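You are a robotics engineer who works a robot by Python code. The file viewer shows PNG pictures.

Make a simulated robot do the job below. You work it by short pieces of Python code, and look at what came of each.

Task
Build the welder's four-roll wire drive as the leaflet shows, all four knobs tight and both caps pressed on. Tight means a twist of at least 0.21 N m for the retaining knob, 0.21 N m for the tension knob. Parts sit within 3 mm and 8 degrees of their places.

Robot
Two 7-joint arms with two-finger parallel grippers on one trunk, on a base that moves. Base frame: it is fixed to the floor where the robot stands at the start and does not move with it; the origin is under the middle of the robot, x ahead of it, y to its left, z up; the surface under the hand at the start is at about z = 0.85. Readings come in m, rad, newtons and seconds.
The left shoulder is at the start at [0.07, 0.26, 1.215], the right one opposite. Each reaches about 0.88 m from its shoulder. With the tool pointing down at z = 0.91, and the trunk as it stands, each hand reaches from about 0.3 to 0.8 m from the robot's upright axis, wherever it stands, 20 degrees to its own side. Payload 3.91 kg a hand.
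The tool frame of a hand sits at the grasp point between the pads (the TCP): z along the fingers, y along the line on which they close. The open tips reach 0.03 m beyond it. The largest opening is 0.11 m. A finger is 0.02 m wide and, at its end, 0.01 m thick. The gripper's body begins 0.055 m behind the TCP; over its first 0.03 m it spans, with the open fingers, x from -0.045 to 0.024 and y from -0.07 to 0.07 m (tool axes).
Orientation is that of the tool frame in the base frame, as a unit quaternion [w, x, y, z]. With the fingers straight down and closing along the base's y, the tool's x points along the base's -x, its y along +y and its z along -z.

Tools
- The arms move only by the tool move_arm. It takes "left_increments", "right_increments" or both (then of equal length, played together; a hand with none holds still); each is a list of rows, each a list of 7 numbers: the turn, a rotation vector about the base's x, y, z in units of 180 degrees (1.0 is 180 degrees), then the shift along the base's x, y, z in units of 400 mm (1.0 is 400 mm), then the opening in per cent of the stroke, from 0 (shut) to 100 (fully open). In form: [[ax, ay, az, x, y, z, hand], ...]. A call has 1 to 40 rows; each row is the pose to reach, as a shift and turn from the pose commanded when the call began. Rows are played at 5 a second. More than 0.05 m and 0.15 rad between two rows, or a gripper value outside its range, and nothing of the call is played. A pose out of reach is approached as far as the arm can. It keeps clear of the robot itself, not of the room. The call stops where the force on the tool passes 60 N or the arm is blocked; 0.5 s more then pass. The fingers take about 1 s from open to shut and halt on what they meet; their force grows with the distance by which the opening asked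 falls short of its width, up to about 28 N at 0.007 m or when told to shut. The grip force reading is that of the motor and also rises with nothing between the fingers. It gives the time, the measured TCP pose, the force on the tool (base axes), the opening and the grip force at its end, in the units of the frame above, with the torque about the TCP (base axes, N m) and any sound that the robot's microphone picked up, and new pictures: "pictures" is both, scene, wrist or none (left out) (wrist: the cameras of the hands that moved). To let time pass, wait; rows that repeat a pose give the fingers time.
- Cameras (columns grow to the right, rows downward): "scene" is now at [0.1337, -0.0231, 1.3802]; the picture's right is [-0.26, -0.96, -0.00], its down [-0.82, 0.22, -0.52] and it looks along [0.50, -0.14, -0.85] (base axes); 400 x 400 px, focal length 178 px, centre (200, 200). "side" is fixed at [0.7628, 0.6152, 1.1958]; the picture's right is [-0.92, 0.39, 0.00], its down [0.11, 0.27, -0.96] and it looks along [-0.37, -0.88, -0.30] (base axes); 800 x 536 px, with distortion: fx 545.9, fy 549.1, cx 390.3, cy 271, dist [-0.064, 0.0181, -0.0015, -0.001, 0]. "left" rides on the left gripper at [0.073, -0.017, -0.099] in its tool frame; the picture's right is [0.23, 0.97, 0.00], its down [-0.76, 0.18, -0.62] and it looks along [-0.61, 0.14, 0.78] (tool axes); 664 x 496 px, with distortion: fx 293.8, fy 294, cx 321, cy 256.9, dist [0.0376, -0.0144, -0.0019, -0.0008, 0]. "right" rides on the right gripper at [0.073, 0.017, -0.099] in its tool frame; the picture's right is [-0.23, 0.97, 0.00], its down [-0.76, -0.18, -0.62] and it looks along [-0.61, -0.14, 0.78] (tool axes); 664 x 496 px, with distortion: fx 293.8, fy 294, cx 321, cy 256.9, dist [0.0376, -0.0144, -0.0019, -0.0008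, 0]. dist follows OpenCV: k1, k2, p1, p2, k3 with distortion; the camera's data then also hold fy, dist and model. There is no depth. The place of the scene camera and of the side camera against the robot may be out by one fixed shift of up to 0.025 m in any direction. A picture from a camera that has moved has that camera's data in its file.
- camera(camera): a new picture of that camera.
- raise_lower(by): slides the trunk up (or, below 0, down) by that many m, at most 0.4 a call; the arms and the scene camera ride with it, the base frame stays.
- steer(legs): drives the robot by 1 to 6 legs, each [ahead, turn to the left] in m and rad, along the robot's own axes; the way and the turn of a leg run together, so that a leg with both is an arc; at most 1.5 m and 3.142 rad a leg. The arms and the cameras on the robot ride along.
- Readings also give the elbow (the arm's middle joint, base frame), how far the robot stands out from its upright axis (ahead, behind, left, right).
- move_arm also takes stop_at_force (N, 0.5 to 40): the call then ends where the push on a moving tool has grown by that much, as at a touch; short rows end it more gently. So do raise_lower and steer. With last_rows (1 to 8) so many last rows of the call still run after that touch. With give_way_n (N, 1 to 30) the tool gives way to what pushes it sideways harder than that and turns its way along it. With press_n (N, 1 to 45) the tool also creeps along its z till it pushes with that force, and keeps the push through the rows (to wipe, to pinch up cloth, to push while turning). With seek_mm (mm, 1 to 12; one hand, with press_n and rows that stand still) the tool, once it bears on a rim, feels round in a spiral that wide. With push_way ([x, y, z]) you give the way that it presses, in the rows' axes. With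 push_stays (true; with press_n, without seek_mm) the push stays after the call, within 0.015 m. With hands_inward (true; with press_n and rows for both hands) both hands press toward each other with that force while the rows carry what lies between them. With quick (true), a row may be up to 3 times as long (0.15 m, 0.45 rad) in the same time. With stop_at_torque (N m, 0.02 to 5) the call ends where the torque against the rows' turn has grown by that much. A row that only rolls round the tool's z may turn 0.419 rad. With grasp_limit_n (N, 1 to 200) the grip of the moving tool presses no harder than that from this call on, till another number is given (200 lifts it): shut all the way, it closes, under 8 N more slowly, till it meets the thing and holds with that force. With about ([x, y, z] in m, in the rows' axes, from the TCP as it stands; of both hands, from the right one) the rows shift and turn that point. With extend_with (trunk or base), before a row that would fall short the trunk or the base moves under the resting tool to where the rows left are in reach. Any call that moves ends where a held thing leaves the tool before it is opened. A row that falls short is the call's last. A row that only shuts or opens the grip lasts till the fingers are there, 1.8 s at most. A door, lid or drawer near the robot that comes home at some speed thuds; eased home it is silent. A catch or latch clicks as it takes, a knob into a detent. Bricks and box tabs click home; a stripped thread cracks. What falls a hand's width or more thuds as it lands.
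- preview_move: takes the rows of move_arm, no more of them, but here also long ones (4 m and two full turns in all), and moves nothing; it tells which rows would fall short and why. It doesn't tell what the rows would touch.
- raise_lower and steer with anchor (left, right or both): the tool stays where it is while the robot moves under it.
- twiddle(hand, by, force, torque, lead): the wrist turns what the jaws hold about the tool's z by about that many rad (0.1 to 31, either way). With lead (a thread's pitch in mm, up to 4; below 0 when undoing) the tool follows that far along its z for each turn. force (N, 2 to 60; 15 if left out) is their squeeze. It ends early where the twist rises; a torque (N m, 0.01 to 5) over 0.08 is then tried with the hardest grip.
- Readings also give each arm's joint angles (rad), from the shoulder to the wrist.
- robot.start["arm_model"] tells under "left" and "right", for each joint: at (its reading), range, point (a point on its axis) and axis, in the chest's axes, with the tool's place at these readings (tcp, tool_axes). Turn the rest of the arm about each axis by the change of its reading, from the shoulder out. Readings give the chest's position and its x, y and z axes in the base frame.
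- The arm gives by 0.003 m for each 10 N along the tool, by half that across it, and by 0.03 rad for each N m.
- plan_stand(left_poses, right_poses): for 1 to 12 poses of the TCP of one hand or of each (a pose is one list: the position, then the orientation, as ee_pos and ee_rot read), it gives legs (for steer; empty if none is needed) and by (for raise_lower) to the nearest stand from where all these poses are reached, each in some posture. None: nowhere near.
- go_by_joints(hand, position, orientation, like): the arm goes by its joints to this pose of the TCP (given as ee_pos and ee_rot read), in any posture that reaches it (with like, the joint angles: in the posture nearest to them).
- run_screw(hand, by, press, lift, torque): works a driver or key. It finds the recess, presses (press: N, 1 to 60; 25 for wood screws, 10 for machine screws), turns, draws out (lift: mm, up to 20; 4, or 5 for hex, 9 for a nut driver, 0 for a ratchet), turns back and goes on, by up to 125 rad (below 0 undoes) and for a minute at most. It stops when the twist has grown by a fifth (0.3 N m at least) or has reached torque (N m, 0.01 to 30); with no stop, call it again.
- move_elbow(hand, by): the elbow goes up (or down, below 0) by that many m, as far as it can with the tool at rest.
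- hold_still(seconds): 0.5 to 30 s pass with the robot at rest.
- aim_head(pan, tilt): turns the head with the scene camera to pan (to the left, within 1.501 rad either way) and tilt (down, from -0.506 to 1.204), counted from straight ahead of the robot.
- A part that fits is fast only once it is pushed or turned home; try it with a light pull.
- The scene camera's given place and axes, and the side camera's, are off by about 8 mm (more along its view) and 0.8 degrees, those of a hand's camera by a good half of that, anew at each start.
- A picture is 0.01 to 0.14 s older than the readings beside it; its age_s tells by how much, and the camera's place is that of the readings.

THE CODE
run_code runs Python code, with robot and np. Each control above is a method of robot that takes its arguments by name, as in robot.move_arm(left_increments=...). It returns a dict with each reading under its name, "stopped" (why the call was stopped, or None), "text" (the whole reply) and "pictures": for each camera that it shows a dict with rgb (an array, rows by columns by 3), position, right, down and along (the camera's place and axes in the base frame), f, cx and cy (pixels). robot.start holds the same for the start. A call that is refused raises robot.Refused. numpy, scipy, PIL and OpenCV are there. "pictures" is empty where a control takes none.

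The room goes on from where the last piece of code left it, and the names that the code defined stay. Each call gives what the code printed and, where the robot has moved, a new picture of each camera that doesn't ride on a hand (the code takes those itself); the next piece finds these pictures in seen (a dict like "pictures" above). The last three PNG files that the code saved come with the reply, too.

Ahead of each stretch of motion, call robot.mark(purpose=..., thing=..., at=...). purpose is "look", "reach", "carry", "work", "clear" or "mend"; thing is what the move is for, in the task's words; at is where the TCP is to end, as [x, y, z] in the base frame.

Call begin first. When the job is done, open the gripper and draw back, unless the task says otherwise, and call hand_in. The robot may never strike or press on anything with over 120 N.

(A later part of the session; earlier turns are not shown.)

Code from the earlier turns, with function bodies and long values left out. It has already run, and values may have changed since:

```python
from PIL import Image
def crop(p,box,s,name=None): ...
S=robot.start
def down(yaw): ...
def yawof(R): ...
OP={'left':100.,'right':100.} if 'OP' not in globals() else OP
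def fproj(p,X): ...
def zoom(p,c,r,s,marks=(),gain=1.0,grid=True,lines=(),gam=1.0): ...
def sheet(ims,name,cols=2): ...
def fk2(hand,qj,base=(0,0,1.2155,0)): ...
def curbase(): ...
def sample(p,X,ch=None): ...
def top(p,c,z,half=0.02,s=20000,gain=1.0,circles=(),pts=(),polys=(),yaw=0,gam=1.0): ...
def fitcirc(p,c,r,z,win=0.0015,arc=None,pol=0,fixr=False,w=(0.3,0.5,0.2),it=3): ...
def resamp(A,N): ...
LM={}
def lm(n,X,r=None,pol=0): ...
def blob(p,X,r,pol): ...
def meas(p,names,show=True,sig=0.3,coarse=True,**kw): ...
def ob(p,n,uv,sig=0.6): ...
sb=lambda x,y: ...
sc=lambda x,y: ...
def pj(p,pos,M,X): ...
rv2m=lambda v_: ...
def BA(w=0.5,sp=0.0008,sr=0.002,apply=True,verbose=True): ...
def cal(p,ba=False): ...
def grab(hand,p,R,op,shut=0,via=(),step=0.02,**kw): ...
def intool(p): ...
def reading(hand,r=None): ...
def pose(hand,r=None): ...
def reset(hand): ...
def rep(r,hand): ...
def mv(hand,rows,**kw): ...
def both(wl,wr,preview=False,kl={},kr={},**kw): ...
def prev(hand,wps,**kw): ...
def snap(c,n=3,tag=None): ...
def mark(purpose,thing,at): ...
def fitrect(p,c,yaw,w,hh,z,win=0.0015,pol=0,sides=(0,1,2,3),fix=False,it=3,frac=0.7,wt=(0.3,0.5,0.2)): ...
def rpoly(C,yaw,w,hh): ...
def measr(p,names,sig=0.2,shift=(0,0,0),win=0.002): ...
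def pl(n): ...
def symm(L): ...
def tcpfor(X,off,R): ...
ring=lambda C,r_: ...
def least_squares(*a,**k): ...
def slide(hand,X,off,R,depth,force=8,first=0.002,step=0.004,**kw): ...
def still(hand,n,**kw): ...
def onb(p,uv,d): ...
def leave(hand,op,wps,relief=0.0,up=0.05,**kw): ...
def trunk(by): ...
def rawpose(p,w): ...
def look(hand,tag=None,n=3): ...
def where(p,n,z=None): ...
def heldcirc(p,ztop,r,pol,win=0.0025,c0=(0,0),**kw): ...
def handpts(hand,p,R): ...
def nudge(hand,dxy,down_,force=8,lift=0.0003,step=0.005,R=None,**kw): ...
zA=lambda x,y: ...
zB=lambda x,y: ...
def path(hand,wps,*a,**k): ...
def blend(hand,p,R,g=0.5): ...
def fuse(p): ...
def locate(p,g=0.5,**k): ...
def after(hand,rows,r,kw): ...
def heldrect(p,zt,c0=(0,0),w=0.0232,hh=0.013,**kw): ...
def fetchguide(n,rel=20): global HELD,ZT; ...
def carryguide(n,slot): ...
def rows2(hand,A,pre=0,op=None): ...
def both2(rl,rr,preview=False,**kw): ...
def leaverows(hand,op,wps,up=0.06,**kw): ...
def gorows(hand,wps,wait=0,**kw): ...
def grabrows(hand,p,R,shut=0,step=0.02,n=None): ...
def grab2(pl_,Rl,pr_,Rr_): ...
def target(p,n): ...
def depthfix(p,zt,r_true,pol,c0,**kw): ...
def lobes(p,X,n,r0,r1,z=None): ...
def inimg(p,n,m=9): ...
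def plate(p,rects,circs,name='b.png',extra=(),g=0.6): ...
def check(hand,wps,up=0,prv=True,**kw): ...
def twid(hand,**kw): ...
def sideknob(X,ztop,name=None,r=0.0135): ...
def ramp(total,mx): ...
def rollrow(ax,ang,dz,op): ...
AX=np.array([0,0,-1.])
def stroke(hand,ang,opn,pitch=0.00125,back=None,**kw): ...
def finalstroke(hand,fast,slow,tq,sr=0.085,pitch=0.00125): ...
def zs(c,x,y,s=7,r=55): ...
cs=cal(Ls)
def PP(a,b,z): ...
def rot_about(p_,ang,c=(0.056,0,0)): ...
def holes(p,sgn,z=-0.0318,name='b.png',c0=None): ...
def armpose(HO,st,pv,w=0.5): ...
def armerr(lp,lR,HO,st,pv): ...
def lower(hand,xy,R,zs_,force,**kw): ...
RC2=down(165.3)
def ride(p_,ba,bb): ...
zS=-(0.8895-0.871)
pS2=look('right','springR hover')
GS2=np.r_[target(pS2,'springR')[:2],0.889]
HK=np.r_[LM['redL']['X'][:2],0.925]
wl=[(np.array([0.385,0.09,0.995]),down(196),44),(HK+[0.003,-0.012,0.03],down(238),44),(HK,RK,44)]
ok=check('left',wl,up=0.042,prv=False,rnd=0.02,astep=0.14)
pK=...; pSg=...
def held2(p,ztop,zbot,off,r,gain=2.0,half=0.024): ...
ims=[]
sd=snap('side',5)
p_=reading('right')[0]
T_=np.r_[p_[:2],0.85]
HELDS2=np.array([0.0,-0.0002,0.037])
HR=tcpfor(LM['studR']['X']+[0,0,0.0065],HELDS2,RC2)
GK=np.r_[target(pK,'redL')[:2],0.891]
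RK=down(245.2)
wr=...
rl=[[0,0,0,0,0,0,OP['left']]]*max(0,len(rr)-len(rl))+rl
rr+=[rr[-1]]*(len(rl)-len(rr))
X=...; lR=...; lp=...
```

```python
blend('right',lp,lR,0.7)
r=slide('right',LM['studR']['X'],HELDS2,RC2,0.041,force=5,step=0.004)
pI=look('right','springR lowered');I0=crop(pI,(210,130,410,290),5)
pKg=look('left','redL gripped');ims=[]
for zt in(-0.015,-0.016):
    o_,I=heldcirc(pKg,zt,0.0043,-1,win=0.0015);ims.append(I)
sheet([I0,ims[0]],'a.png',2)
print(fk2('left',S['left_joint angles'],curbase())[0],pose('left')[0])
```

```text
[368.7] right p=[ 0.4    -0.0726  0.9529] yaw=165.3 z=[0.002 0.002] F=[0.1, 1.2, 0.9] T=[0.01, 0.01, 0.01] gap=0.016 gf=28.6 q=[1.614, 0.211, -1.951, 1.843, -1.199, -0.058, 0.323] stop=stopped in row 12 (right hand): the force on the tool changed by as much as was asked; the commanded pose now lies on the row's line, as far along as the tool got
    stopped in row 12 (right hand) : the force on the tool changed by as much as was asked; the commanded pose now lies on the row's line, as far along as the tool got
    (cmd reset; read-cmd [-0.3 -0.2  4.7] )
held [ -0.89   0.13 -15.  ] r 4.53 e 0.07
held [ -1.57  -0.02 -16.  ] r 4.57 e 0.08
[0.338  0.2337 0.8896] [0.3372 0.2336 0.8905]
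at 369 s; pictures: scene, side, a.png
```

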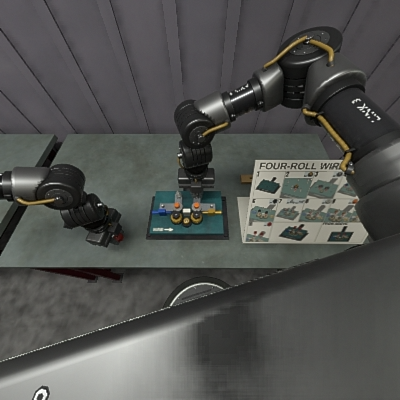

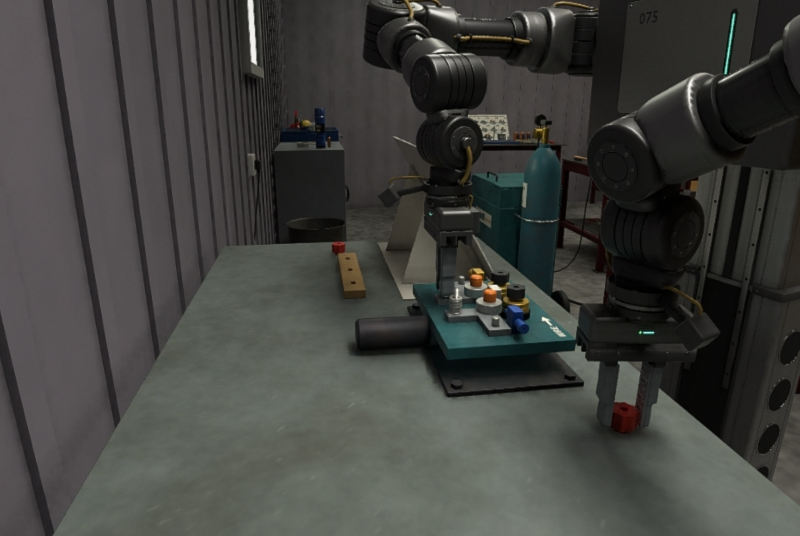

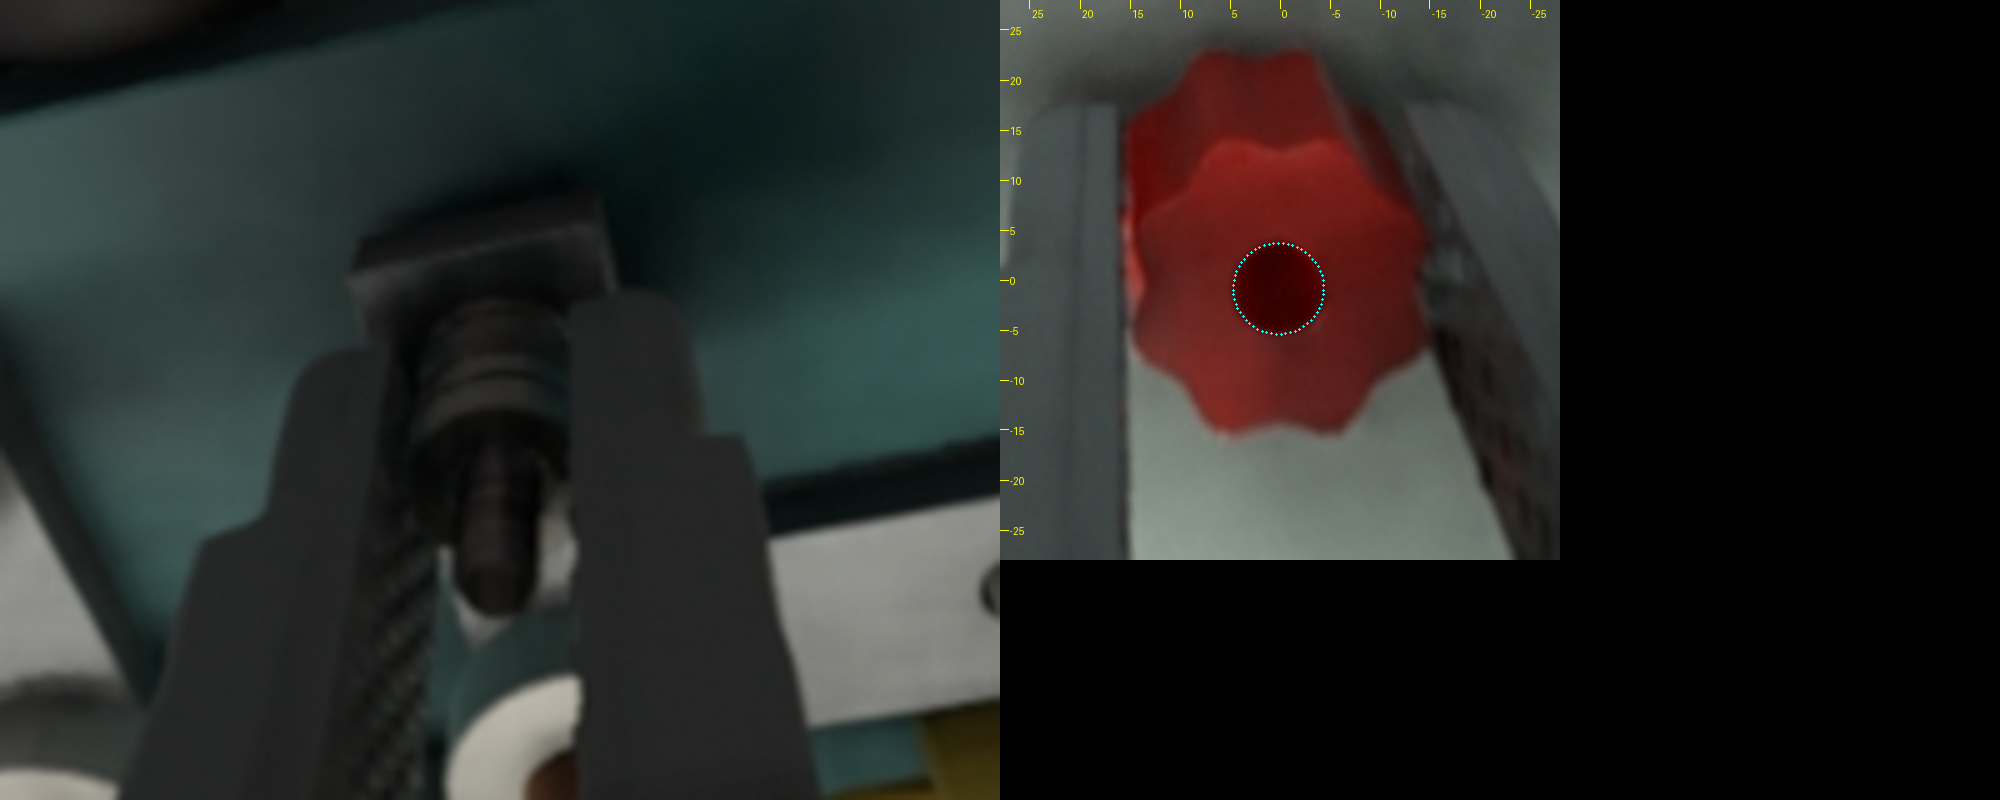

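```python
HELDK=np.array([-0.0007,-0.00015,0.0397]);RKp=down(323);HL=tcpfor(LM['studL']['X']+[0,0,0.006],HELDK,RKp)
HK2=np.r_[LM['redR']['X'][:2],0.926];RK2=down(240)
wr=[(np.array([0.475,-0.16,1.0]),down(178),None),(np.array([0.475,-0.36,0.99]),down(205),44),(HK2+[0.008,0.025,0.03],down(235),44),(HK2,RK2,44)]
wl=[(GK+[0,0,0.04],RK,None),(np.array([0.375,0.13,1.0]),down(283),None),(np.r_[HL[:2]+[-0.004,0.012],1.012],down(318),None),(HL,RKp,None)]
ok=check('right',wr,up=0.042,prv=False,rnd=0.025) and check('left',wl,prv=False,rnd=0.025)
rr=leaverows('right',26,wr,up=0.042,rnd=0.025);rl=gorows('left',wl,wait=2,rnd=0.025,step=0.028)
if ok and both2(rl,rr,preview=True):
    mark('clear','right spring',pose('right')[0]+[0,0,0.042]);mark('carry','left tension knob',tcpfor([*LM['studL']['X'][:2],0.942],HELDK,RKp))
    r=both2(rl,rr)
    pH=look('left','redL over stud');Image.fromarray(pH['rgb']).resize((1328,992),Image.BICUBIC).save('a.png')
    offk,I4=heldcirc(pH,-0.0148,0.0045,-1,win=0.0012,c0=(-0.0007,0))
    lp,lR=plate(pH,[],[n for n in ['studR','pivL','pivR'] if inimg(pH,n)],name='b.png',g=0.0)
    Cb=lp+lR.apply(HELDK);print('off',((Cb-LM['studL']['X'])*1000).round(2),pose('left')[0],lp)
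    c=cal(pH,True);X=LM['studL']['X']
    sheet([I4,top(c,X,0.935,half=0.028,s=13000,gain=2,circles=[(np.r_[X[:2],0.9145],0.0084),(np.r_[X[:2],0.935],0.0084),(X,0.004)])],'c.png',2)
```

```text
rows 19 leaflet 0.053 arm 0.138 wall 0.205 | 
rows 14 leaflet 0.148 arm 0.245 wall 0.380 | 
20 every row is in reach
[373.7] left p=[ 0.4181 -0.0028  0.996 ] yaw=-37.3 z=[0.003 0.003] F=[0.3, 0.0, -1.0] T=[0.01, 0.02, 0.03] gap=0.0306 gf=27.5 q=[1.696, -0.096, -1.908, 1.545, -1.227, 0.131, 2.538] stop=None
    read-cmd [ 0.9  2.9 -1.9] [ 3.2 -3.2 -6. ]
[373.7] right p=[ 0.4082 -0.5874  0.9236] yaw=-120.3 z=[-0.006 -0.006] F=[-0.6, 0.9, 0.6] T=[0.01, -0.04, -0.02] gap=0.044 gf=0.0 q=[1.648, 1.161, -2.157, 1.354, -1.075, 0.131, -2.37] stop=None
    read-cmd [-0.4 -0.  -2.4] [-5.7  5.9 -4.4]
held [ -0.74   0.04 -14.8 ] r 4.53 e 0.05
located-cmd [ 0.5  -1.05 -0.08 -0.07  0.07 -0.8 ] res {'studR': [0.1, 0.1], 'pivL': [-0.0, 0.1], 'pivR': [-0.1, -0.1]}
off [0.81 1.16 4.74] [ 0.4174 -0.0052  0.9976] [ 0.418  -0.0046  0.9967]
at 374 s; pictures: scene, side, a.png, b.png, c.png
```

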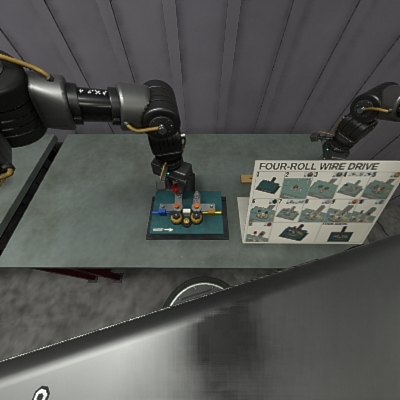

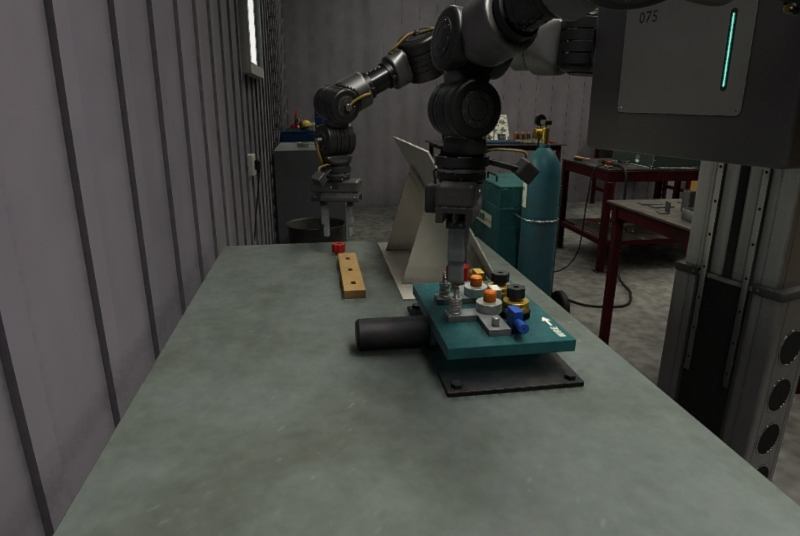

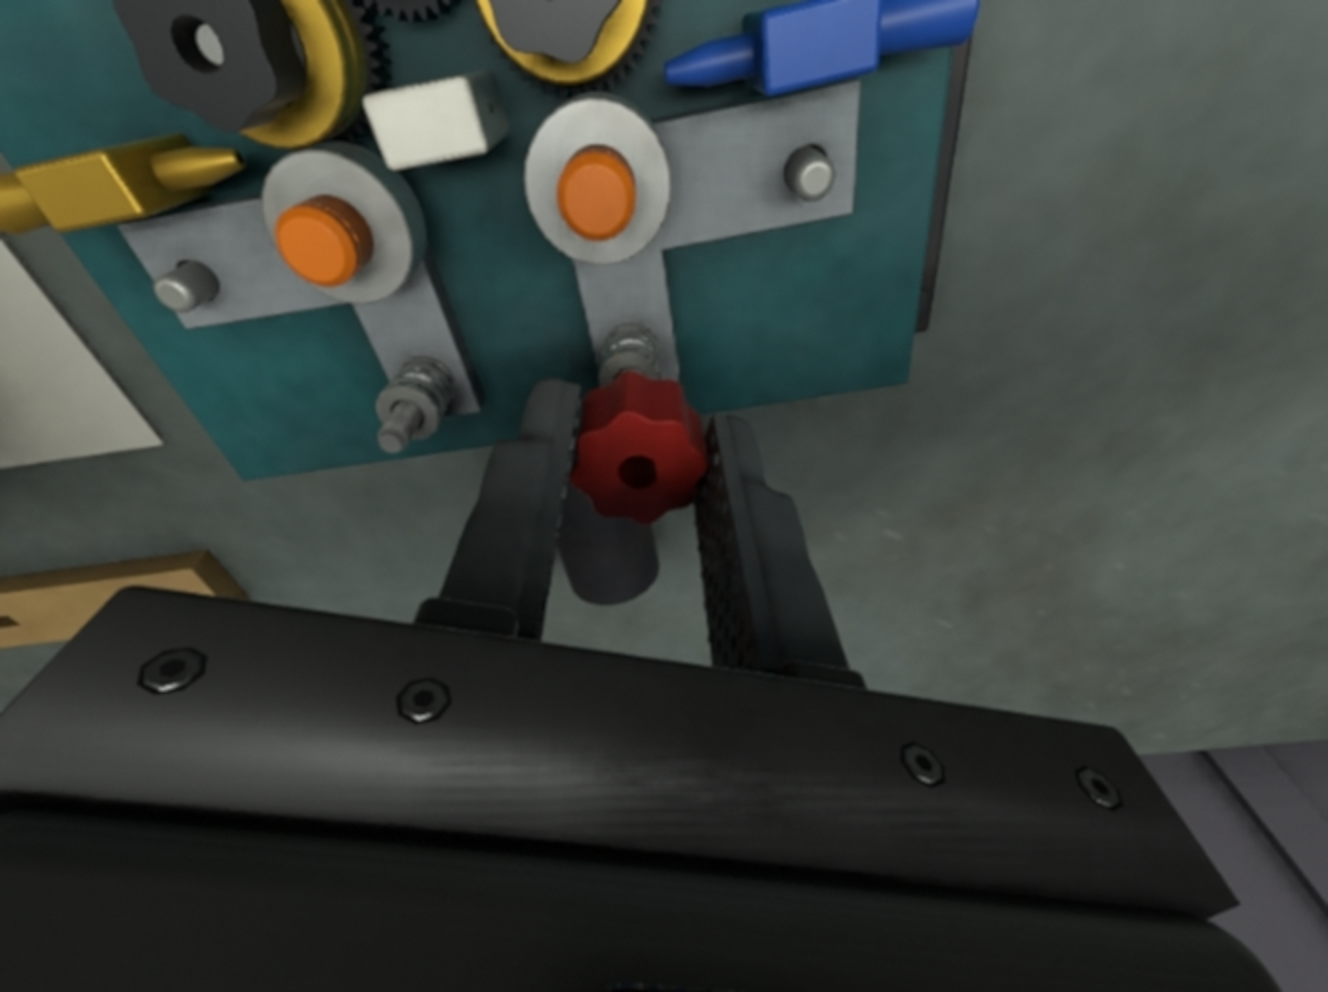

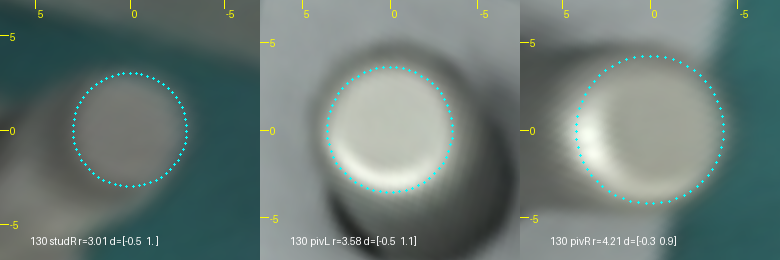

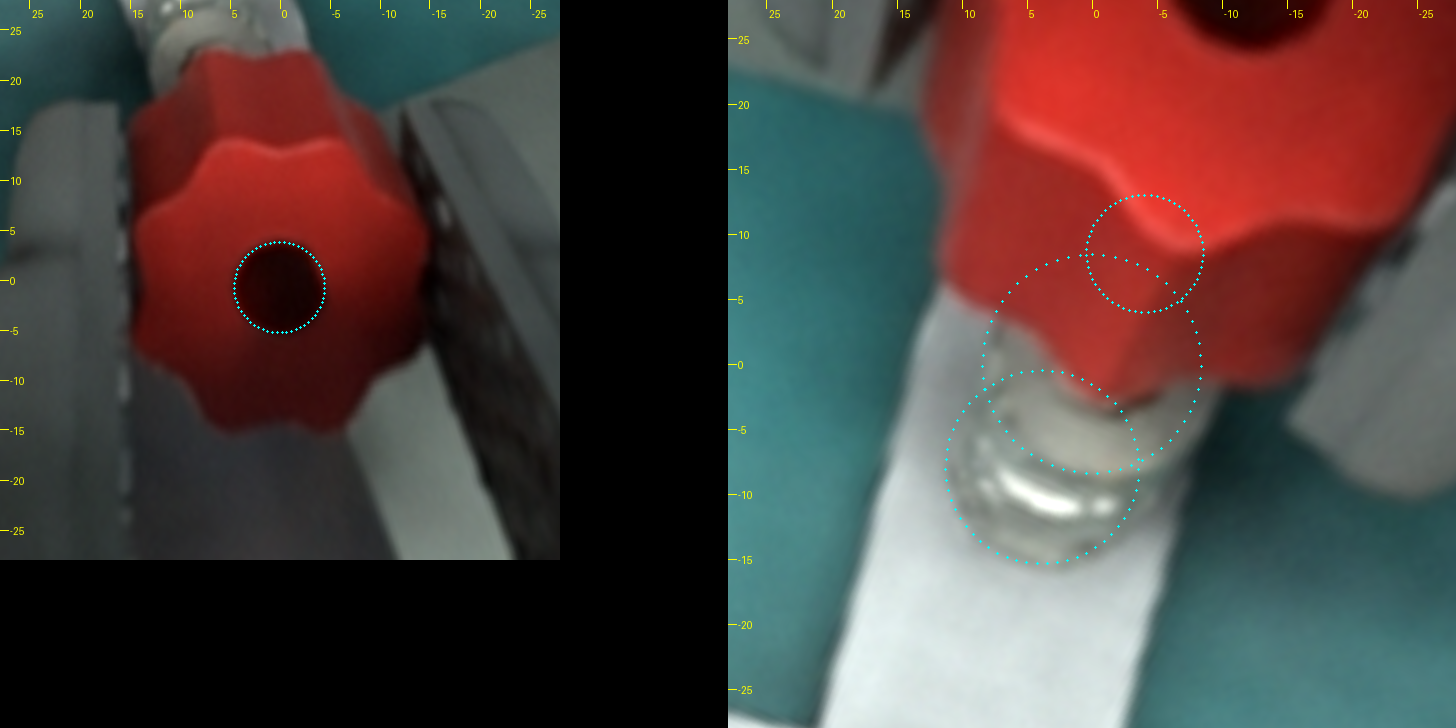

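```python
blend('left',lp,lR,0.75)
HELDK=np.array([-0.0007,-0.0001,0.0397])
r=slide('left',LM['studL']['X'],HELDK,RKp,0.018,force=5,step=0.003)
pI=look('left','redL lowered');Image.fromarray(pI['rgb']).resize((1328,992),Image.BICUBIC).save('a.png')
offk,I4=heldcirc(pI,-0.0148,0.0045,-1,win=0.0012,c0=(-0.0007,0))
lp,lR=plate(pI,[],[n for n in ['studR','pivL','pivR'] if inimg(pI,n)],name='b.png',g=0.0)
Cb=lp+lR.apply(HELDK);print('off',((Cb-LM['studL']['X'])*1000).round(2),pose('left')[0],lp)
```

```text
[375.6] left p=[ 0.418  -0.0049  0.9814] yaw=-36.8 z=[ 0.001 -0.004] F=[0.0, 0.5, 0.5] T=[0.06, -0.04, 0.0] gap=0.0306 gf=27.6 q=[1.663, -0.099, -1.92, 1.525, -1.213, 0.106, 2.532] stop=stopped in row 7 (left hand): the force on the tool changed by as much as was asked; the commanded pose now lies on the row's line, as far along as the tool got
    stopped in row 7 (left hand) : the force on the tool changed by as much as was asked; the commanded pose now lies on the row's line, as far along as the tool got
    (cmd reset; read-cmd [0.8 0.8 7.5] )
held [ -0.66   0.16 -14.8 ] r 4.41 e 0.09
located-cmd [ 0.11 -0.43 -0.64  0.18 -0.14 -0.23] res {'studR': [-0.0, 0.1], 'pivL': [-0.0, 0.0], 'pivR': [0.0, -0.1]}
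off [  0.49  -0.49 -11.19] [ 0.4172 -0.0057  0.9814] [ 0.4177 -0.0061  0.9807]
at 376 s; pictures: scene, side, a.png, b.png
```

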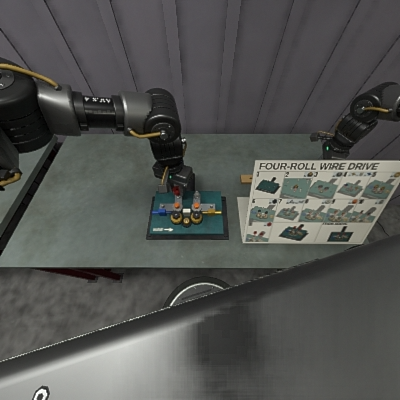

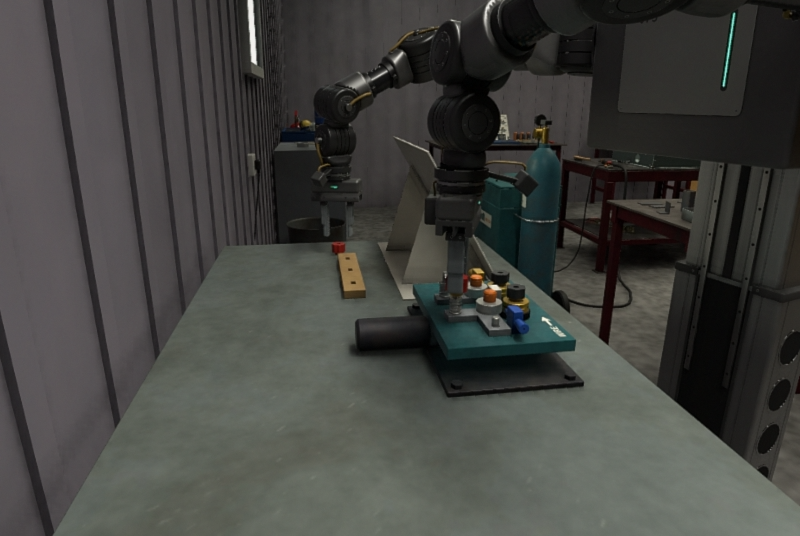

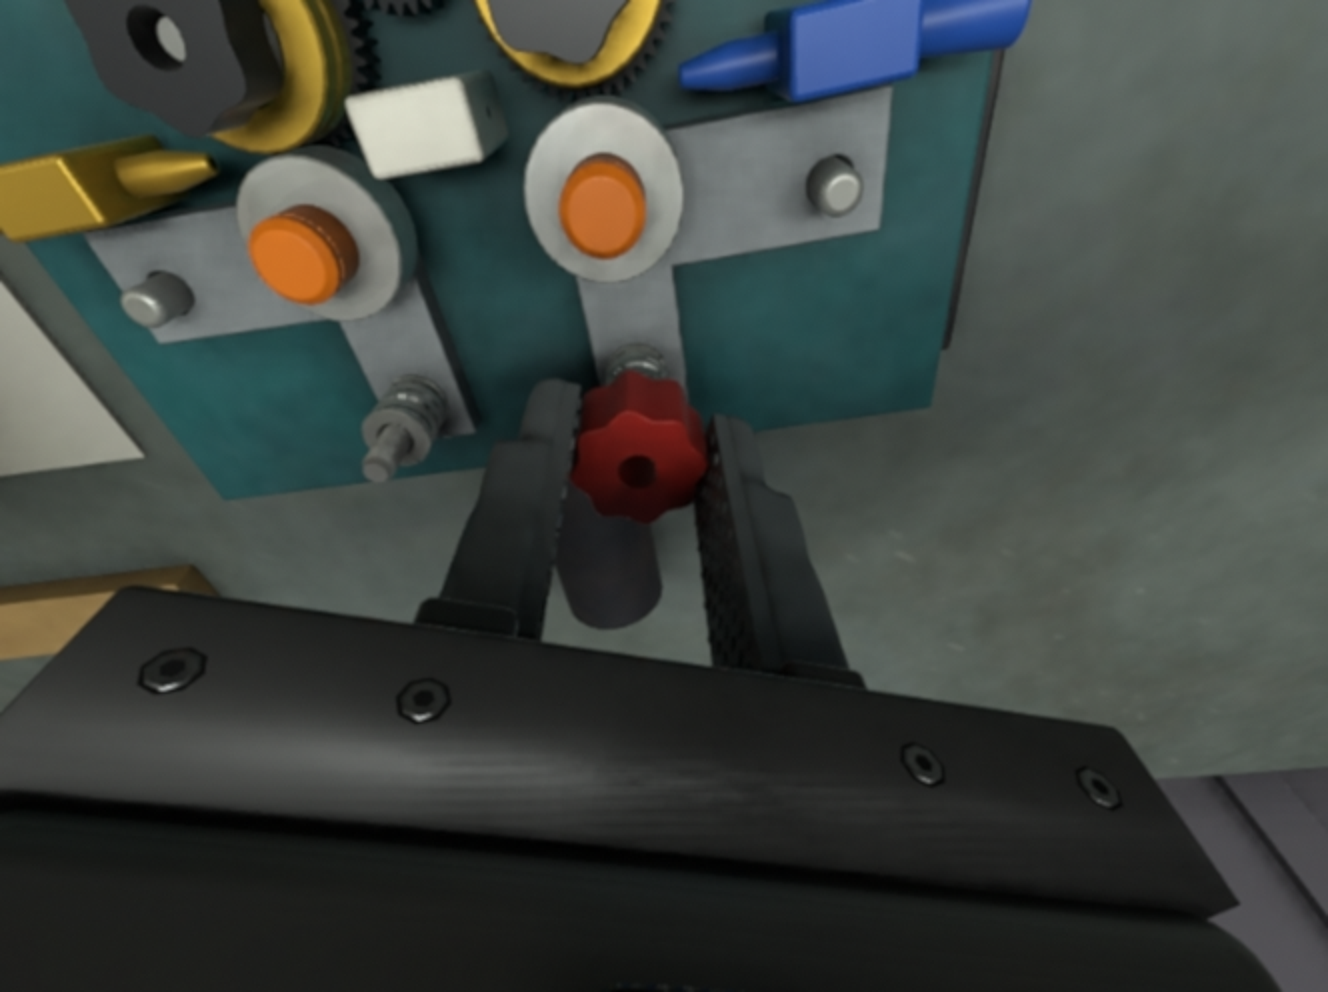

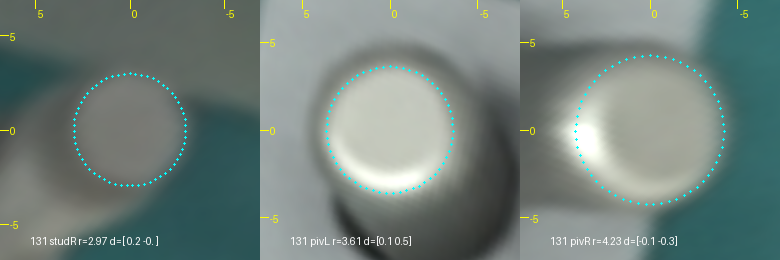

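```python
def kz(hand,tag):
    p_=look(hand,tag);t=intool(p_);out=[]
    o_,I=heldcirc(p_,-0.0148,0.0045,-1,win=0.002,c0=(0,0))
    lp,lR=plate(p_,[],[n for n in (['studR','pivL','pivR'] if hand=='left' else ['pivL','pivR','capLs','capRs']) if n in LM and inimg(p_,n)],name='b.png',g=0.0)
    return p_,lp,lR,I
s0=snap('side',5)
mark('work','left tension knob',pose('left')[0]-[0,0,0.005])
r=stroke('left',5.1,40,stop_at_torque=0.15)
p1_,lp,lR,I=kz('left','redL stroke1');print(lp)
s1=snap('side',5);X=LM['studL']['X']
L_=[fproj(cs,ring(np.r_[X[:2],z],r_)) for z,r_ in((0.966,0.016),(0.9355,0.0084))]
sheet([zoom(s_,fproj(cs,X)[0]+[0,3],24,13,gain=2,lines=L_) for s_ in(s0,s1)]+[I],'a.png',3)
```

```text
[383.0] left p=[ 0.4182 -0.0052  0.981 ] yaw=-37.0 z=[0.003 0.001] F=[2.3, 1.8, 1.0] T=[0.02, -0.01, 0.0] gap=0.0311 gf=28.5 q=[1.627, -0.096, -1.873, 1.506, -1.267, 0.073, 2.508] stop=None
    left_mean force : [0.52, 0.68, 0.12]
    read-cmd [1.  0.5 0.6] [ 1.3 -2.5  0.4]
held [ -0.05   0.09 -14.8 ] r 4.43 e 0.11
located-cmd [ 0.2  -0.81 -0.26 -0.25  0.17  0.01] res {'studR': [0.1, 0.1], 'pivL': [-0.1, -0.0], 'pivR': [-0.0, -0.1]}
[ 0.4178 -0.0064  0.9803]
at 383 s; pictures: scene, side, b.png, a.png
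```

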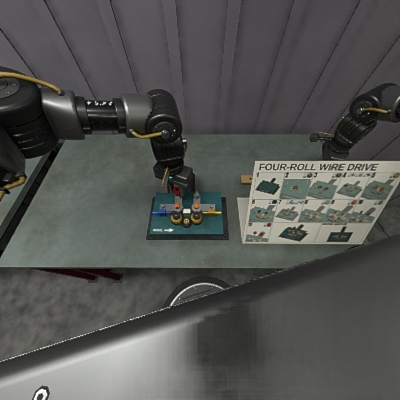

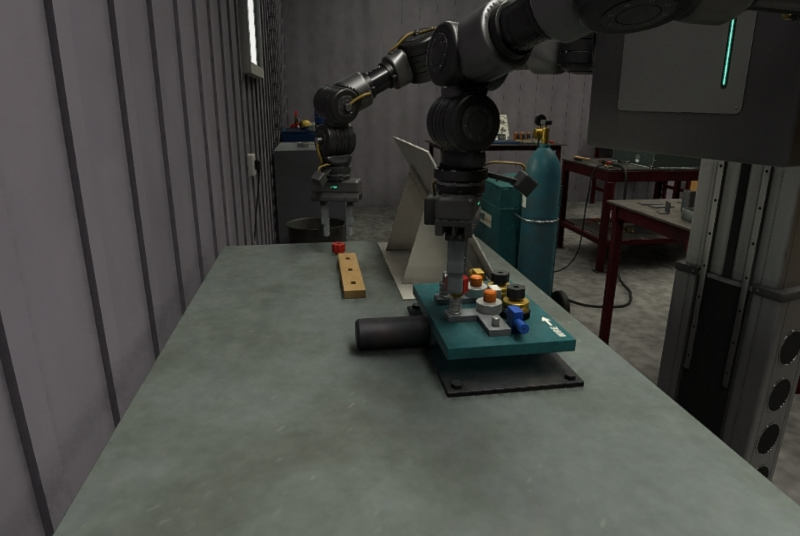

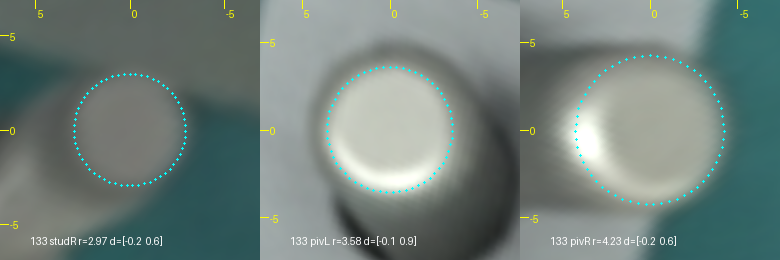

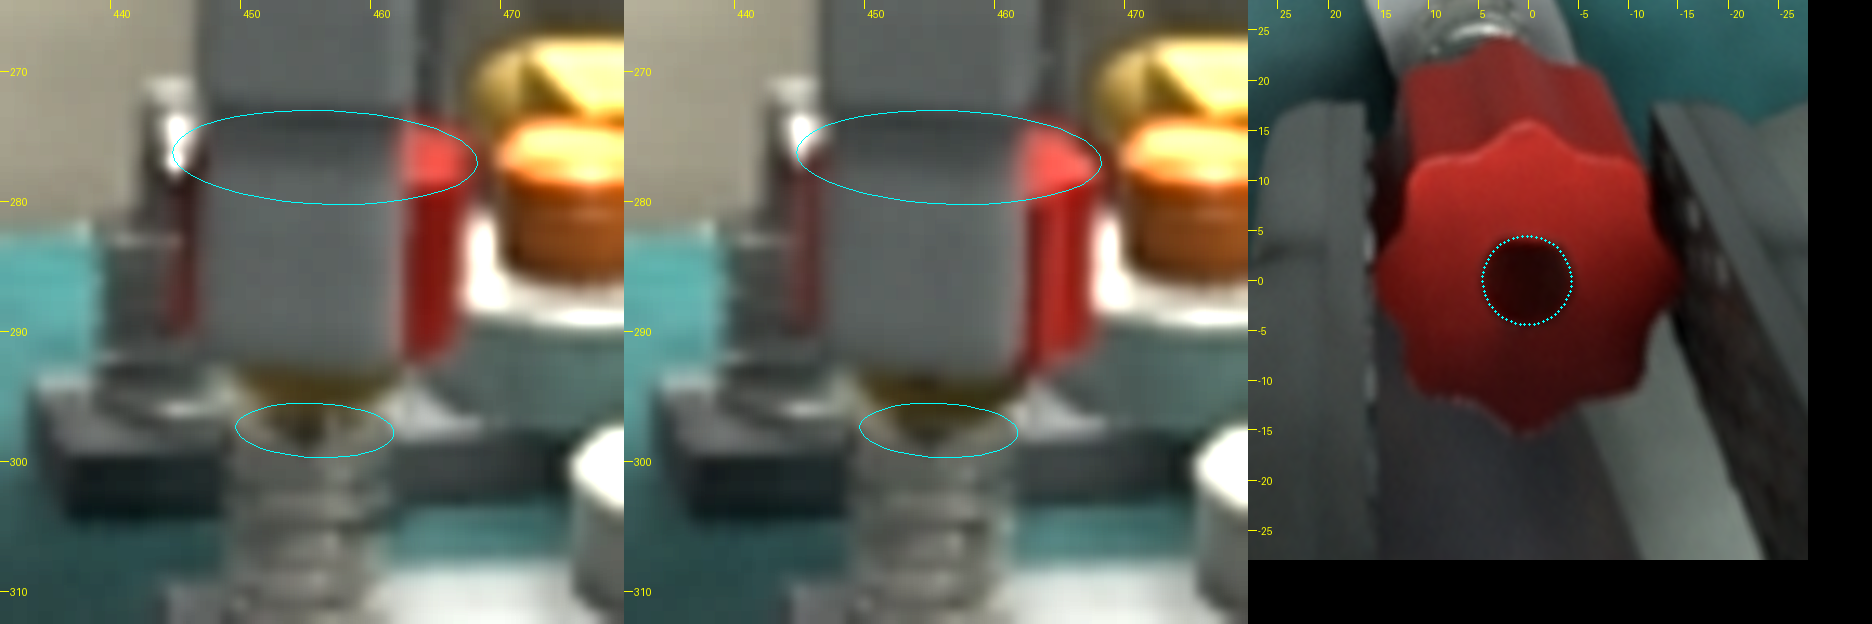

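```python
for k in range(2):
    r=stroke('left',5.1,40,stop_at_torque=0.15)
    if r.get('stopped'): break
p1_,lp,lR,I=kz('left','redL stroke3');print(lp)
s2=snap('side',5)
sheet([zoom(s_,fproj(cs,X)[0]+[0,3],24,13,gain=2,lines=L_) for s_ in(s1,s2)]+[I],'a.png',3)
```

```text
[390.4] left p=[ 0.4178 -0.0059  0.9798] yaw=-36.5 z=[ 0.002 -0.001] F=[1.6, 2.1, -0.5] T=[-0.06, 0.01, 0.03] gap=0.0309 gf=28.1 q=[1.642, -0.099, -1.894, 1.513, -1.246, 0.089, 2.525] stop=None
    left_mean force : [0.82, 0.96, 0.31]
    read-cmd [ 0.6 -0.2  0.4] [-0.6 -1.9  9.2]
[397.8] left p=[ 0.4179 -0.0068  0.9783] yaw=-37.0 z=[0. 0.] F=[2.4, -0.4, 0.4] T=[-0.02, -0.01, 0.04] gap=0.0303 gf=27.7 q=[1.642, -0.099, -1.894, 1.51, -1.246, 0.091, 2.515] stop=None
    left_mean force : [0.59, 0.24, -0.03]
    read-cmd [ 0.7 -1.1 -0.1] [ 0.  -0.   0.4]
held [  0.6   -0.08 -14.8 ] r 4.49 e 0.08
located-cmd [ 0.6  -0.18 -0.25  0.13 -0.16  0.27] res {'studR': [-0.1, 0.1], 'pivL': [-0.0, -0.0], 'pivR': [0.1, -0.0]}
[ 0.4184 -0.0067  0.978 ]
at 398 s; pictures: scene, side, b.png, a.png
```

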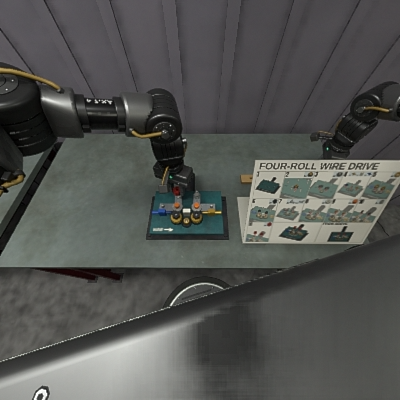

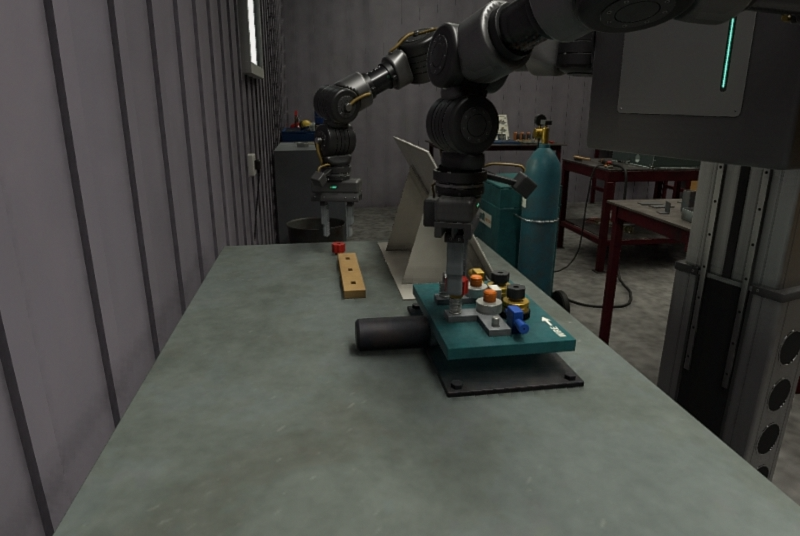

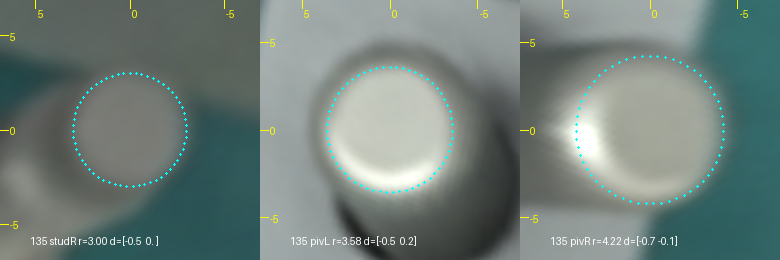

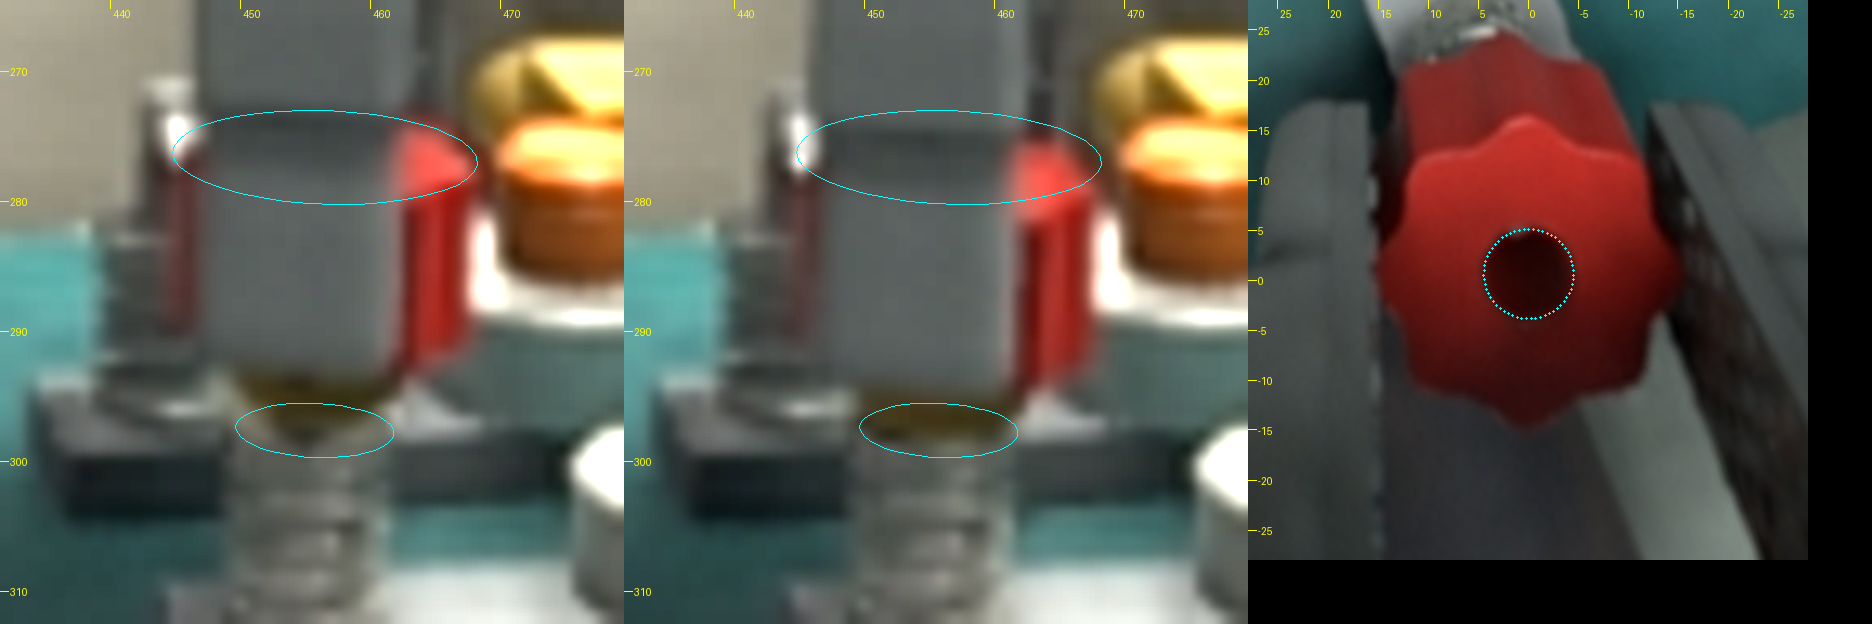

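```python
r=finalstroke('left',3.1,2.0,0.38,sr=0.075)
```

```text
[405.7] left p=[ 0.418  -0.0053  0.9767] yaw=34.1 z=[-0.002  0.001] F=[0.7, 3.2, -0.7] T=[-0.05, -0.01, 0.05] gap=0.0303 gf=28.0 q=[1.803, -0.169, -2.157, 1.564, -0.948, 0.232, -2.402] stop=None
    read-cmd [ 0.6  0.7 -0.6] [1.3 2.5 7.3]
turned 4.917 of 5.05
at 406 s; pictures: scene, side
```

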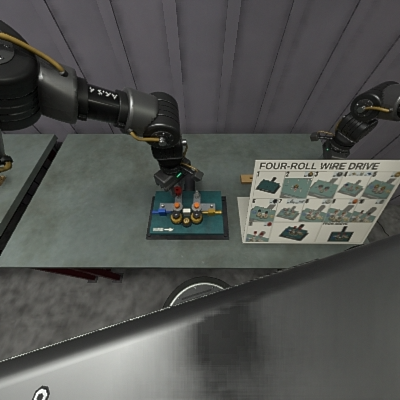

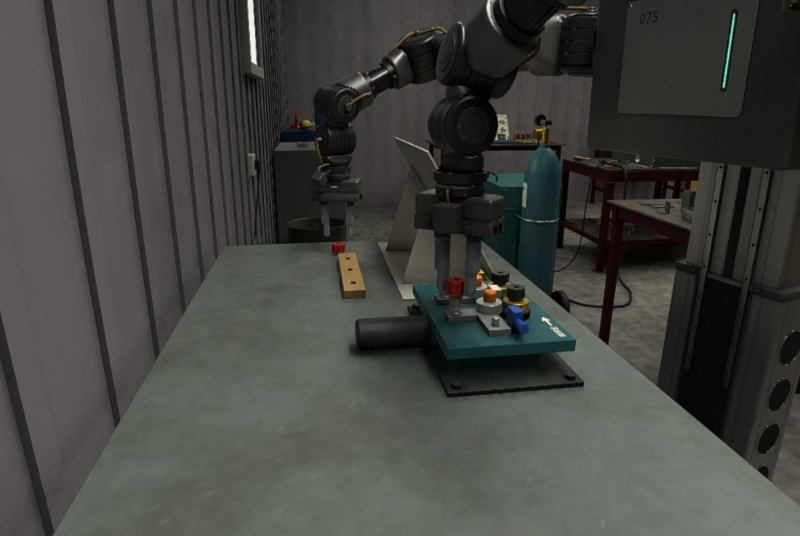

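```python
p2_=look('left','redL stroke4');o_,I=heldcirc(p2_,-0.0148,0.0045,-1,win=0.002)
s3=snap('side',6)
L2=[fproj(cs,ring(np.r_[X[:2],z],r_)) for z,r_ in((0.962,0.016),(0.9355,0.0084))]
sheet([zoom(s3,fproj(cs,X)[0]+[0,5],24,18,gain=2.2,lines=L2),I],'a.png',2)
```

```text
held [  0.55  -0.13 -14.8 ] r 4.45 e 0.07
at 406 s; pictures: a.png
```

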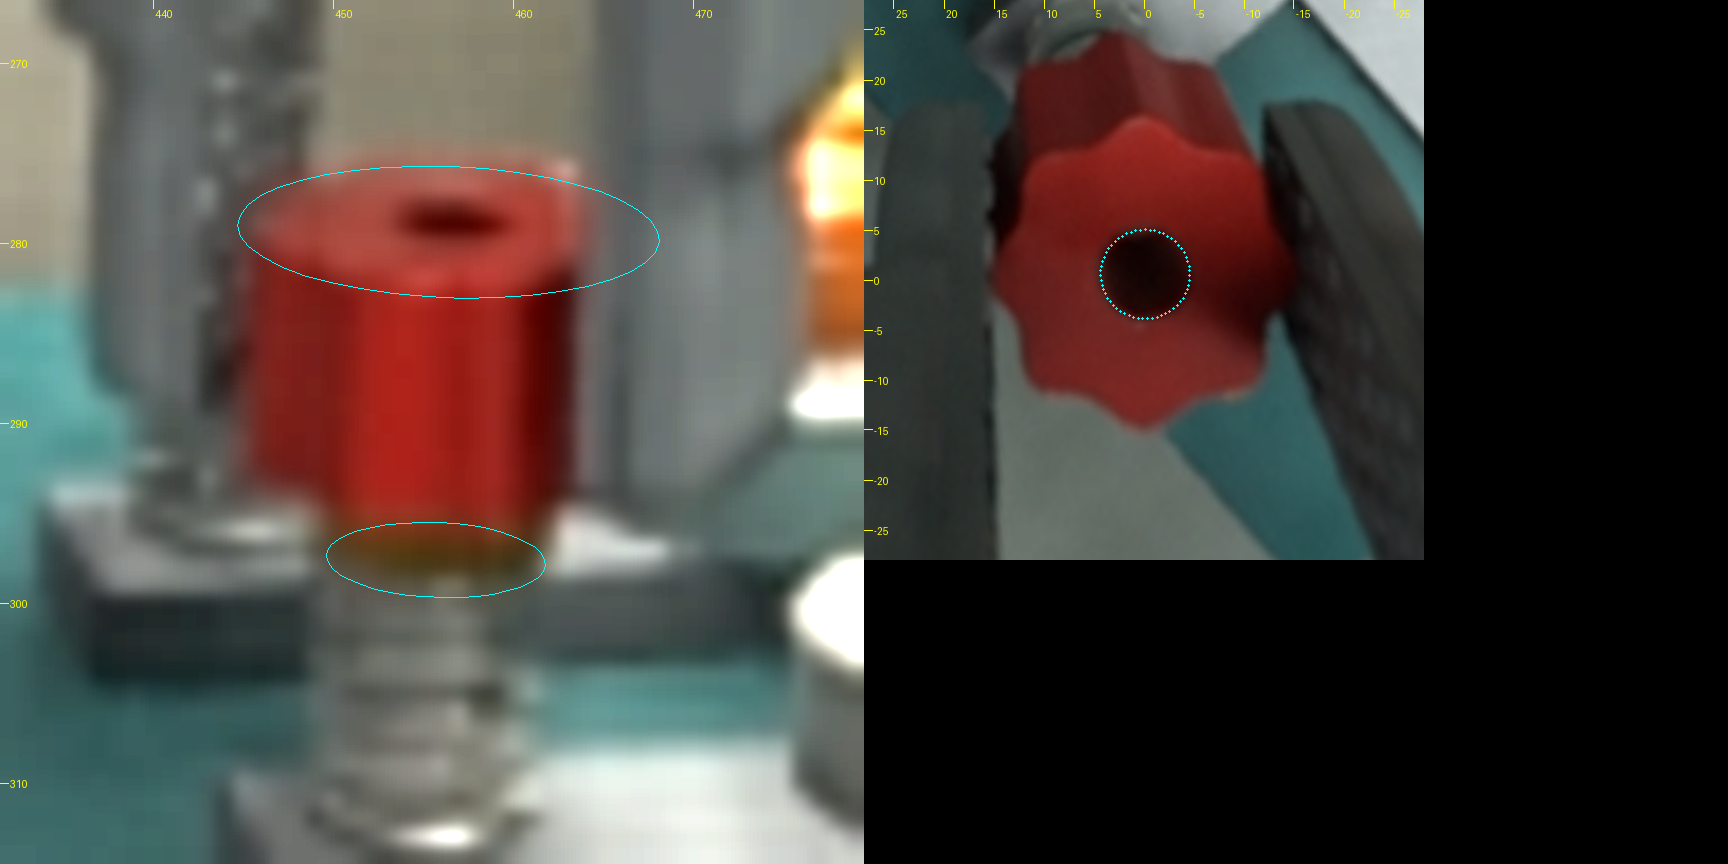

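```python
def regrip(hand,back,opn):
    rows=[rollrow(AX,0,0,opn/1.1)]+[rollrow(AX,-a,0,opn/1.1) for a in ramp(back,0.4)];rows+=[rows[-1],rollrow(AX,-back,0,0)]
    return mv(hand,rows)
def turn(hand,ang,tq,mx=0.33,pitch=0.00125):
    y0=yawof(reading(hand)[1]);r=mv(hand,[rollrow(AX,a,pitch*a/2/np.pi,0) for a in ramp(ang,mx)],stop_at_torque=tq)
    print('turned',round(np.radians((y0-yawof(reading(hand)[1])+2)%360-2),3),'of',ang);return r
r=regrip('left',5.2,40)
r=turn('left',4.2,0.15)
```

```text
[410.5] left p=[ 0.4176 -0.0071  0.9775] yaw=-28.0 z=[ 0.002 -0.   ] F=[0.4, 0.4, 0.1] T=[0.0, -0.02, 0.02] gap=0.0304 gf=27.8 q=[1.625, -0.099, -1.897, 1.501, -1.243, 0.075, 2.66] stop=None
    left_mean force : [0.2, 0.27, 0.11]
    read-cmd [ 0.  -1.2  0.2] [-1.1 -1.9  4.9]
[413.7] left p=[ 0.4176 -0.0059  0.9756] yaw=91.1 z=[0. 0.] F=[3.4, 2.8, -0.2] T=[-0.06, -0.02, 0.08] gap=0.0304 gf=27.8 q=[1.803, -0.18, -2.18, 1.566, -0.922, 0.23, -1.396] stop=None
    read-cmd [ 0.   0.3 -0.9] [-0.2 -0.6  0.3]
turned 4.204 of 4.2
at 414 s; pictures: scene, side
```

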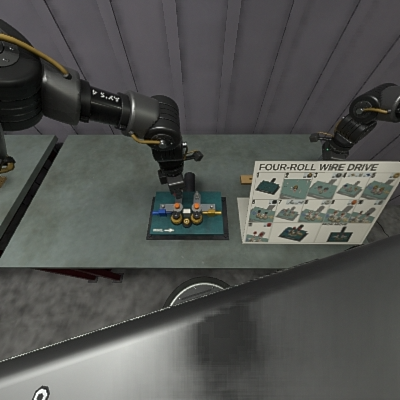

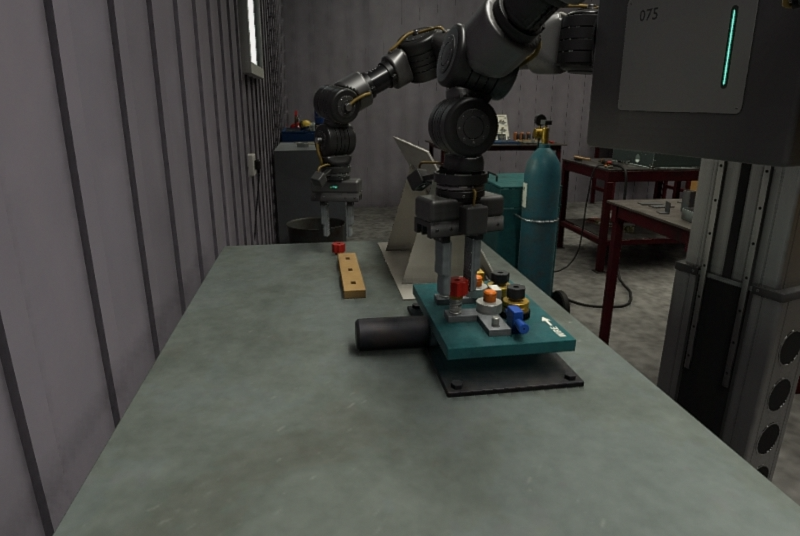

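```python
r=finalstroke('left',0,1.45,0.33,sr=0.06)
```

```text
[419.5] left p=[ 0.4177 -0.006   0.9754] yaw=8.9 z=[0.002 0.   ] F=[-0.9, 1.7, 0.2] T=[-0.06, -0.04, 0.11] gap=0.0304 gf=27.7 q=[1.826, -0.202, -2.243, 1.569, -0.845, 0.25, -2.803] stop=None
    read-cmd [ 0.1  0.2 -0.8] [-0.4 -1.9  5.9]
turned 1.407 of 1.44
at 420 s; pictures: scene, side
```

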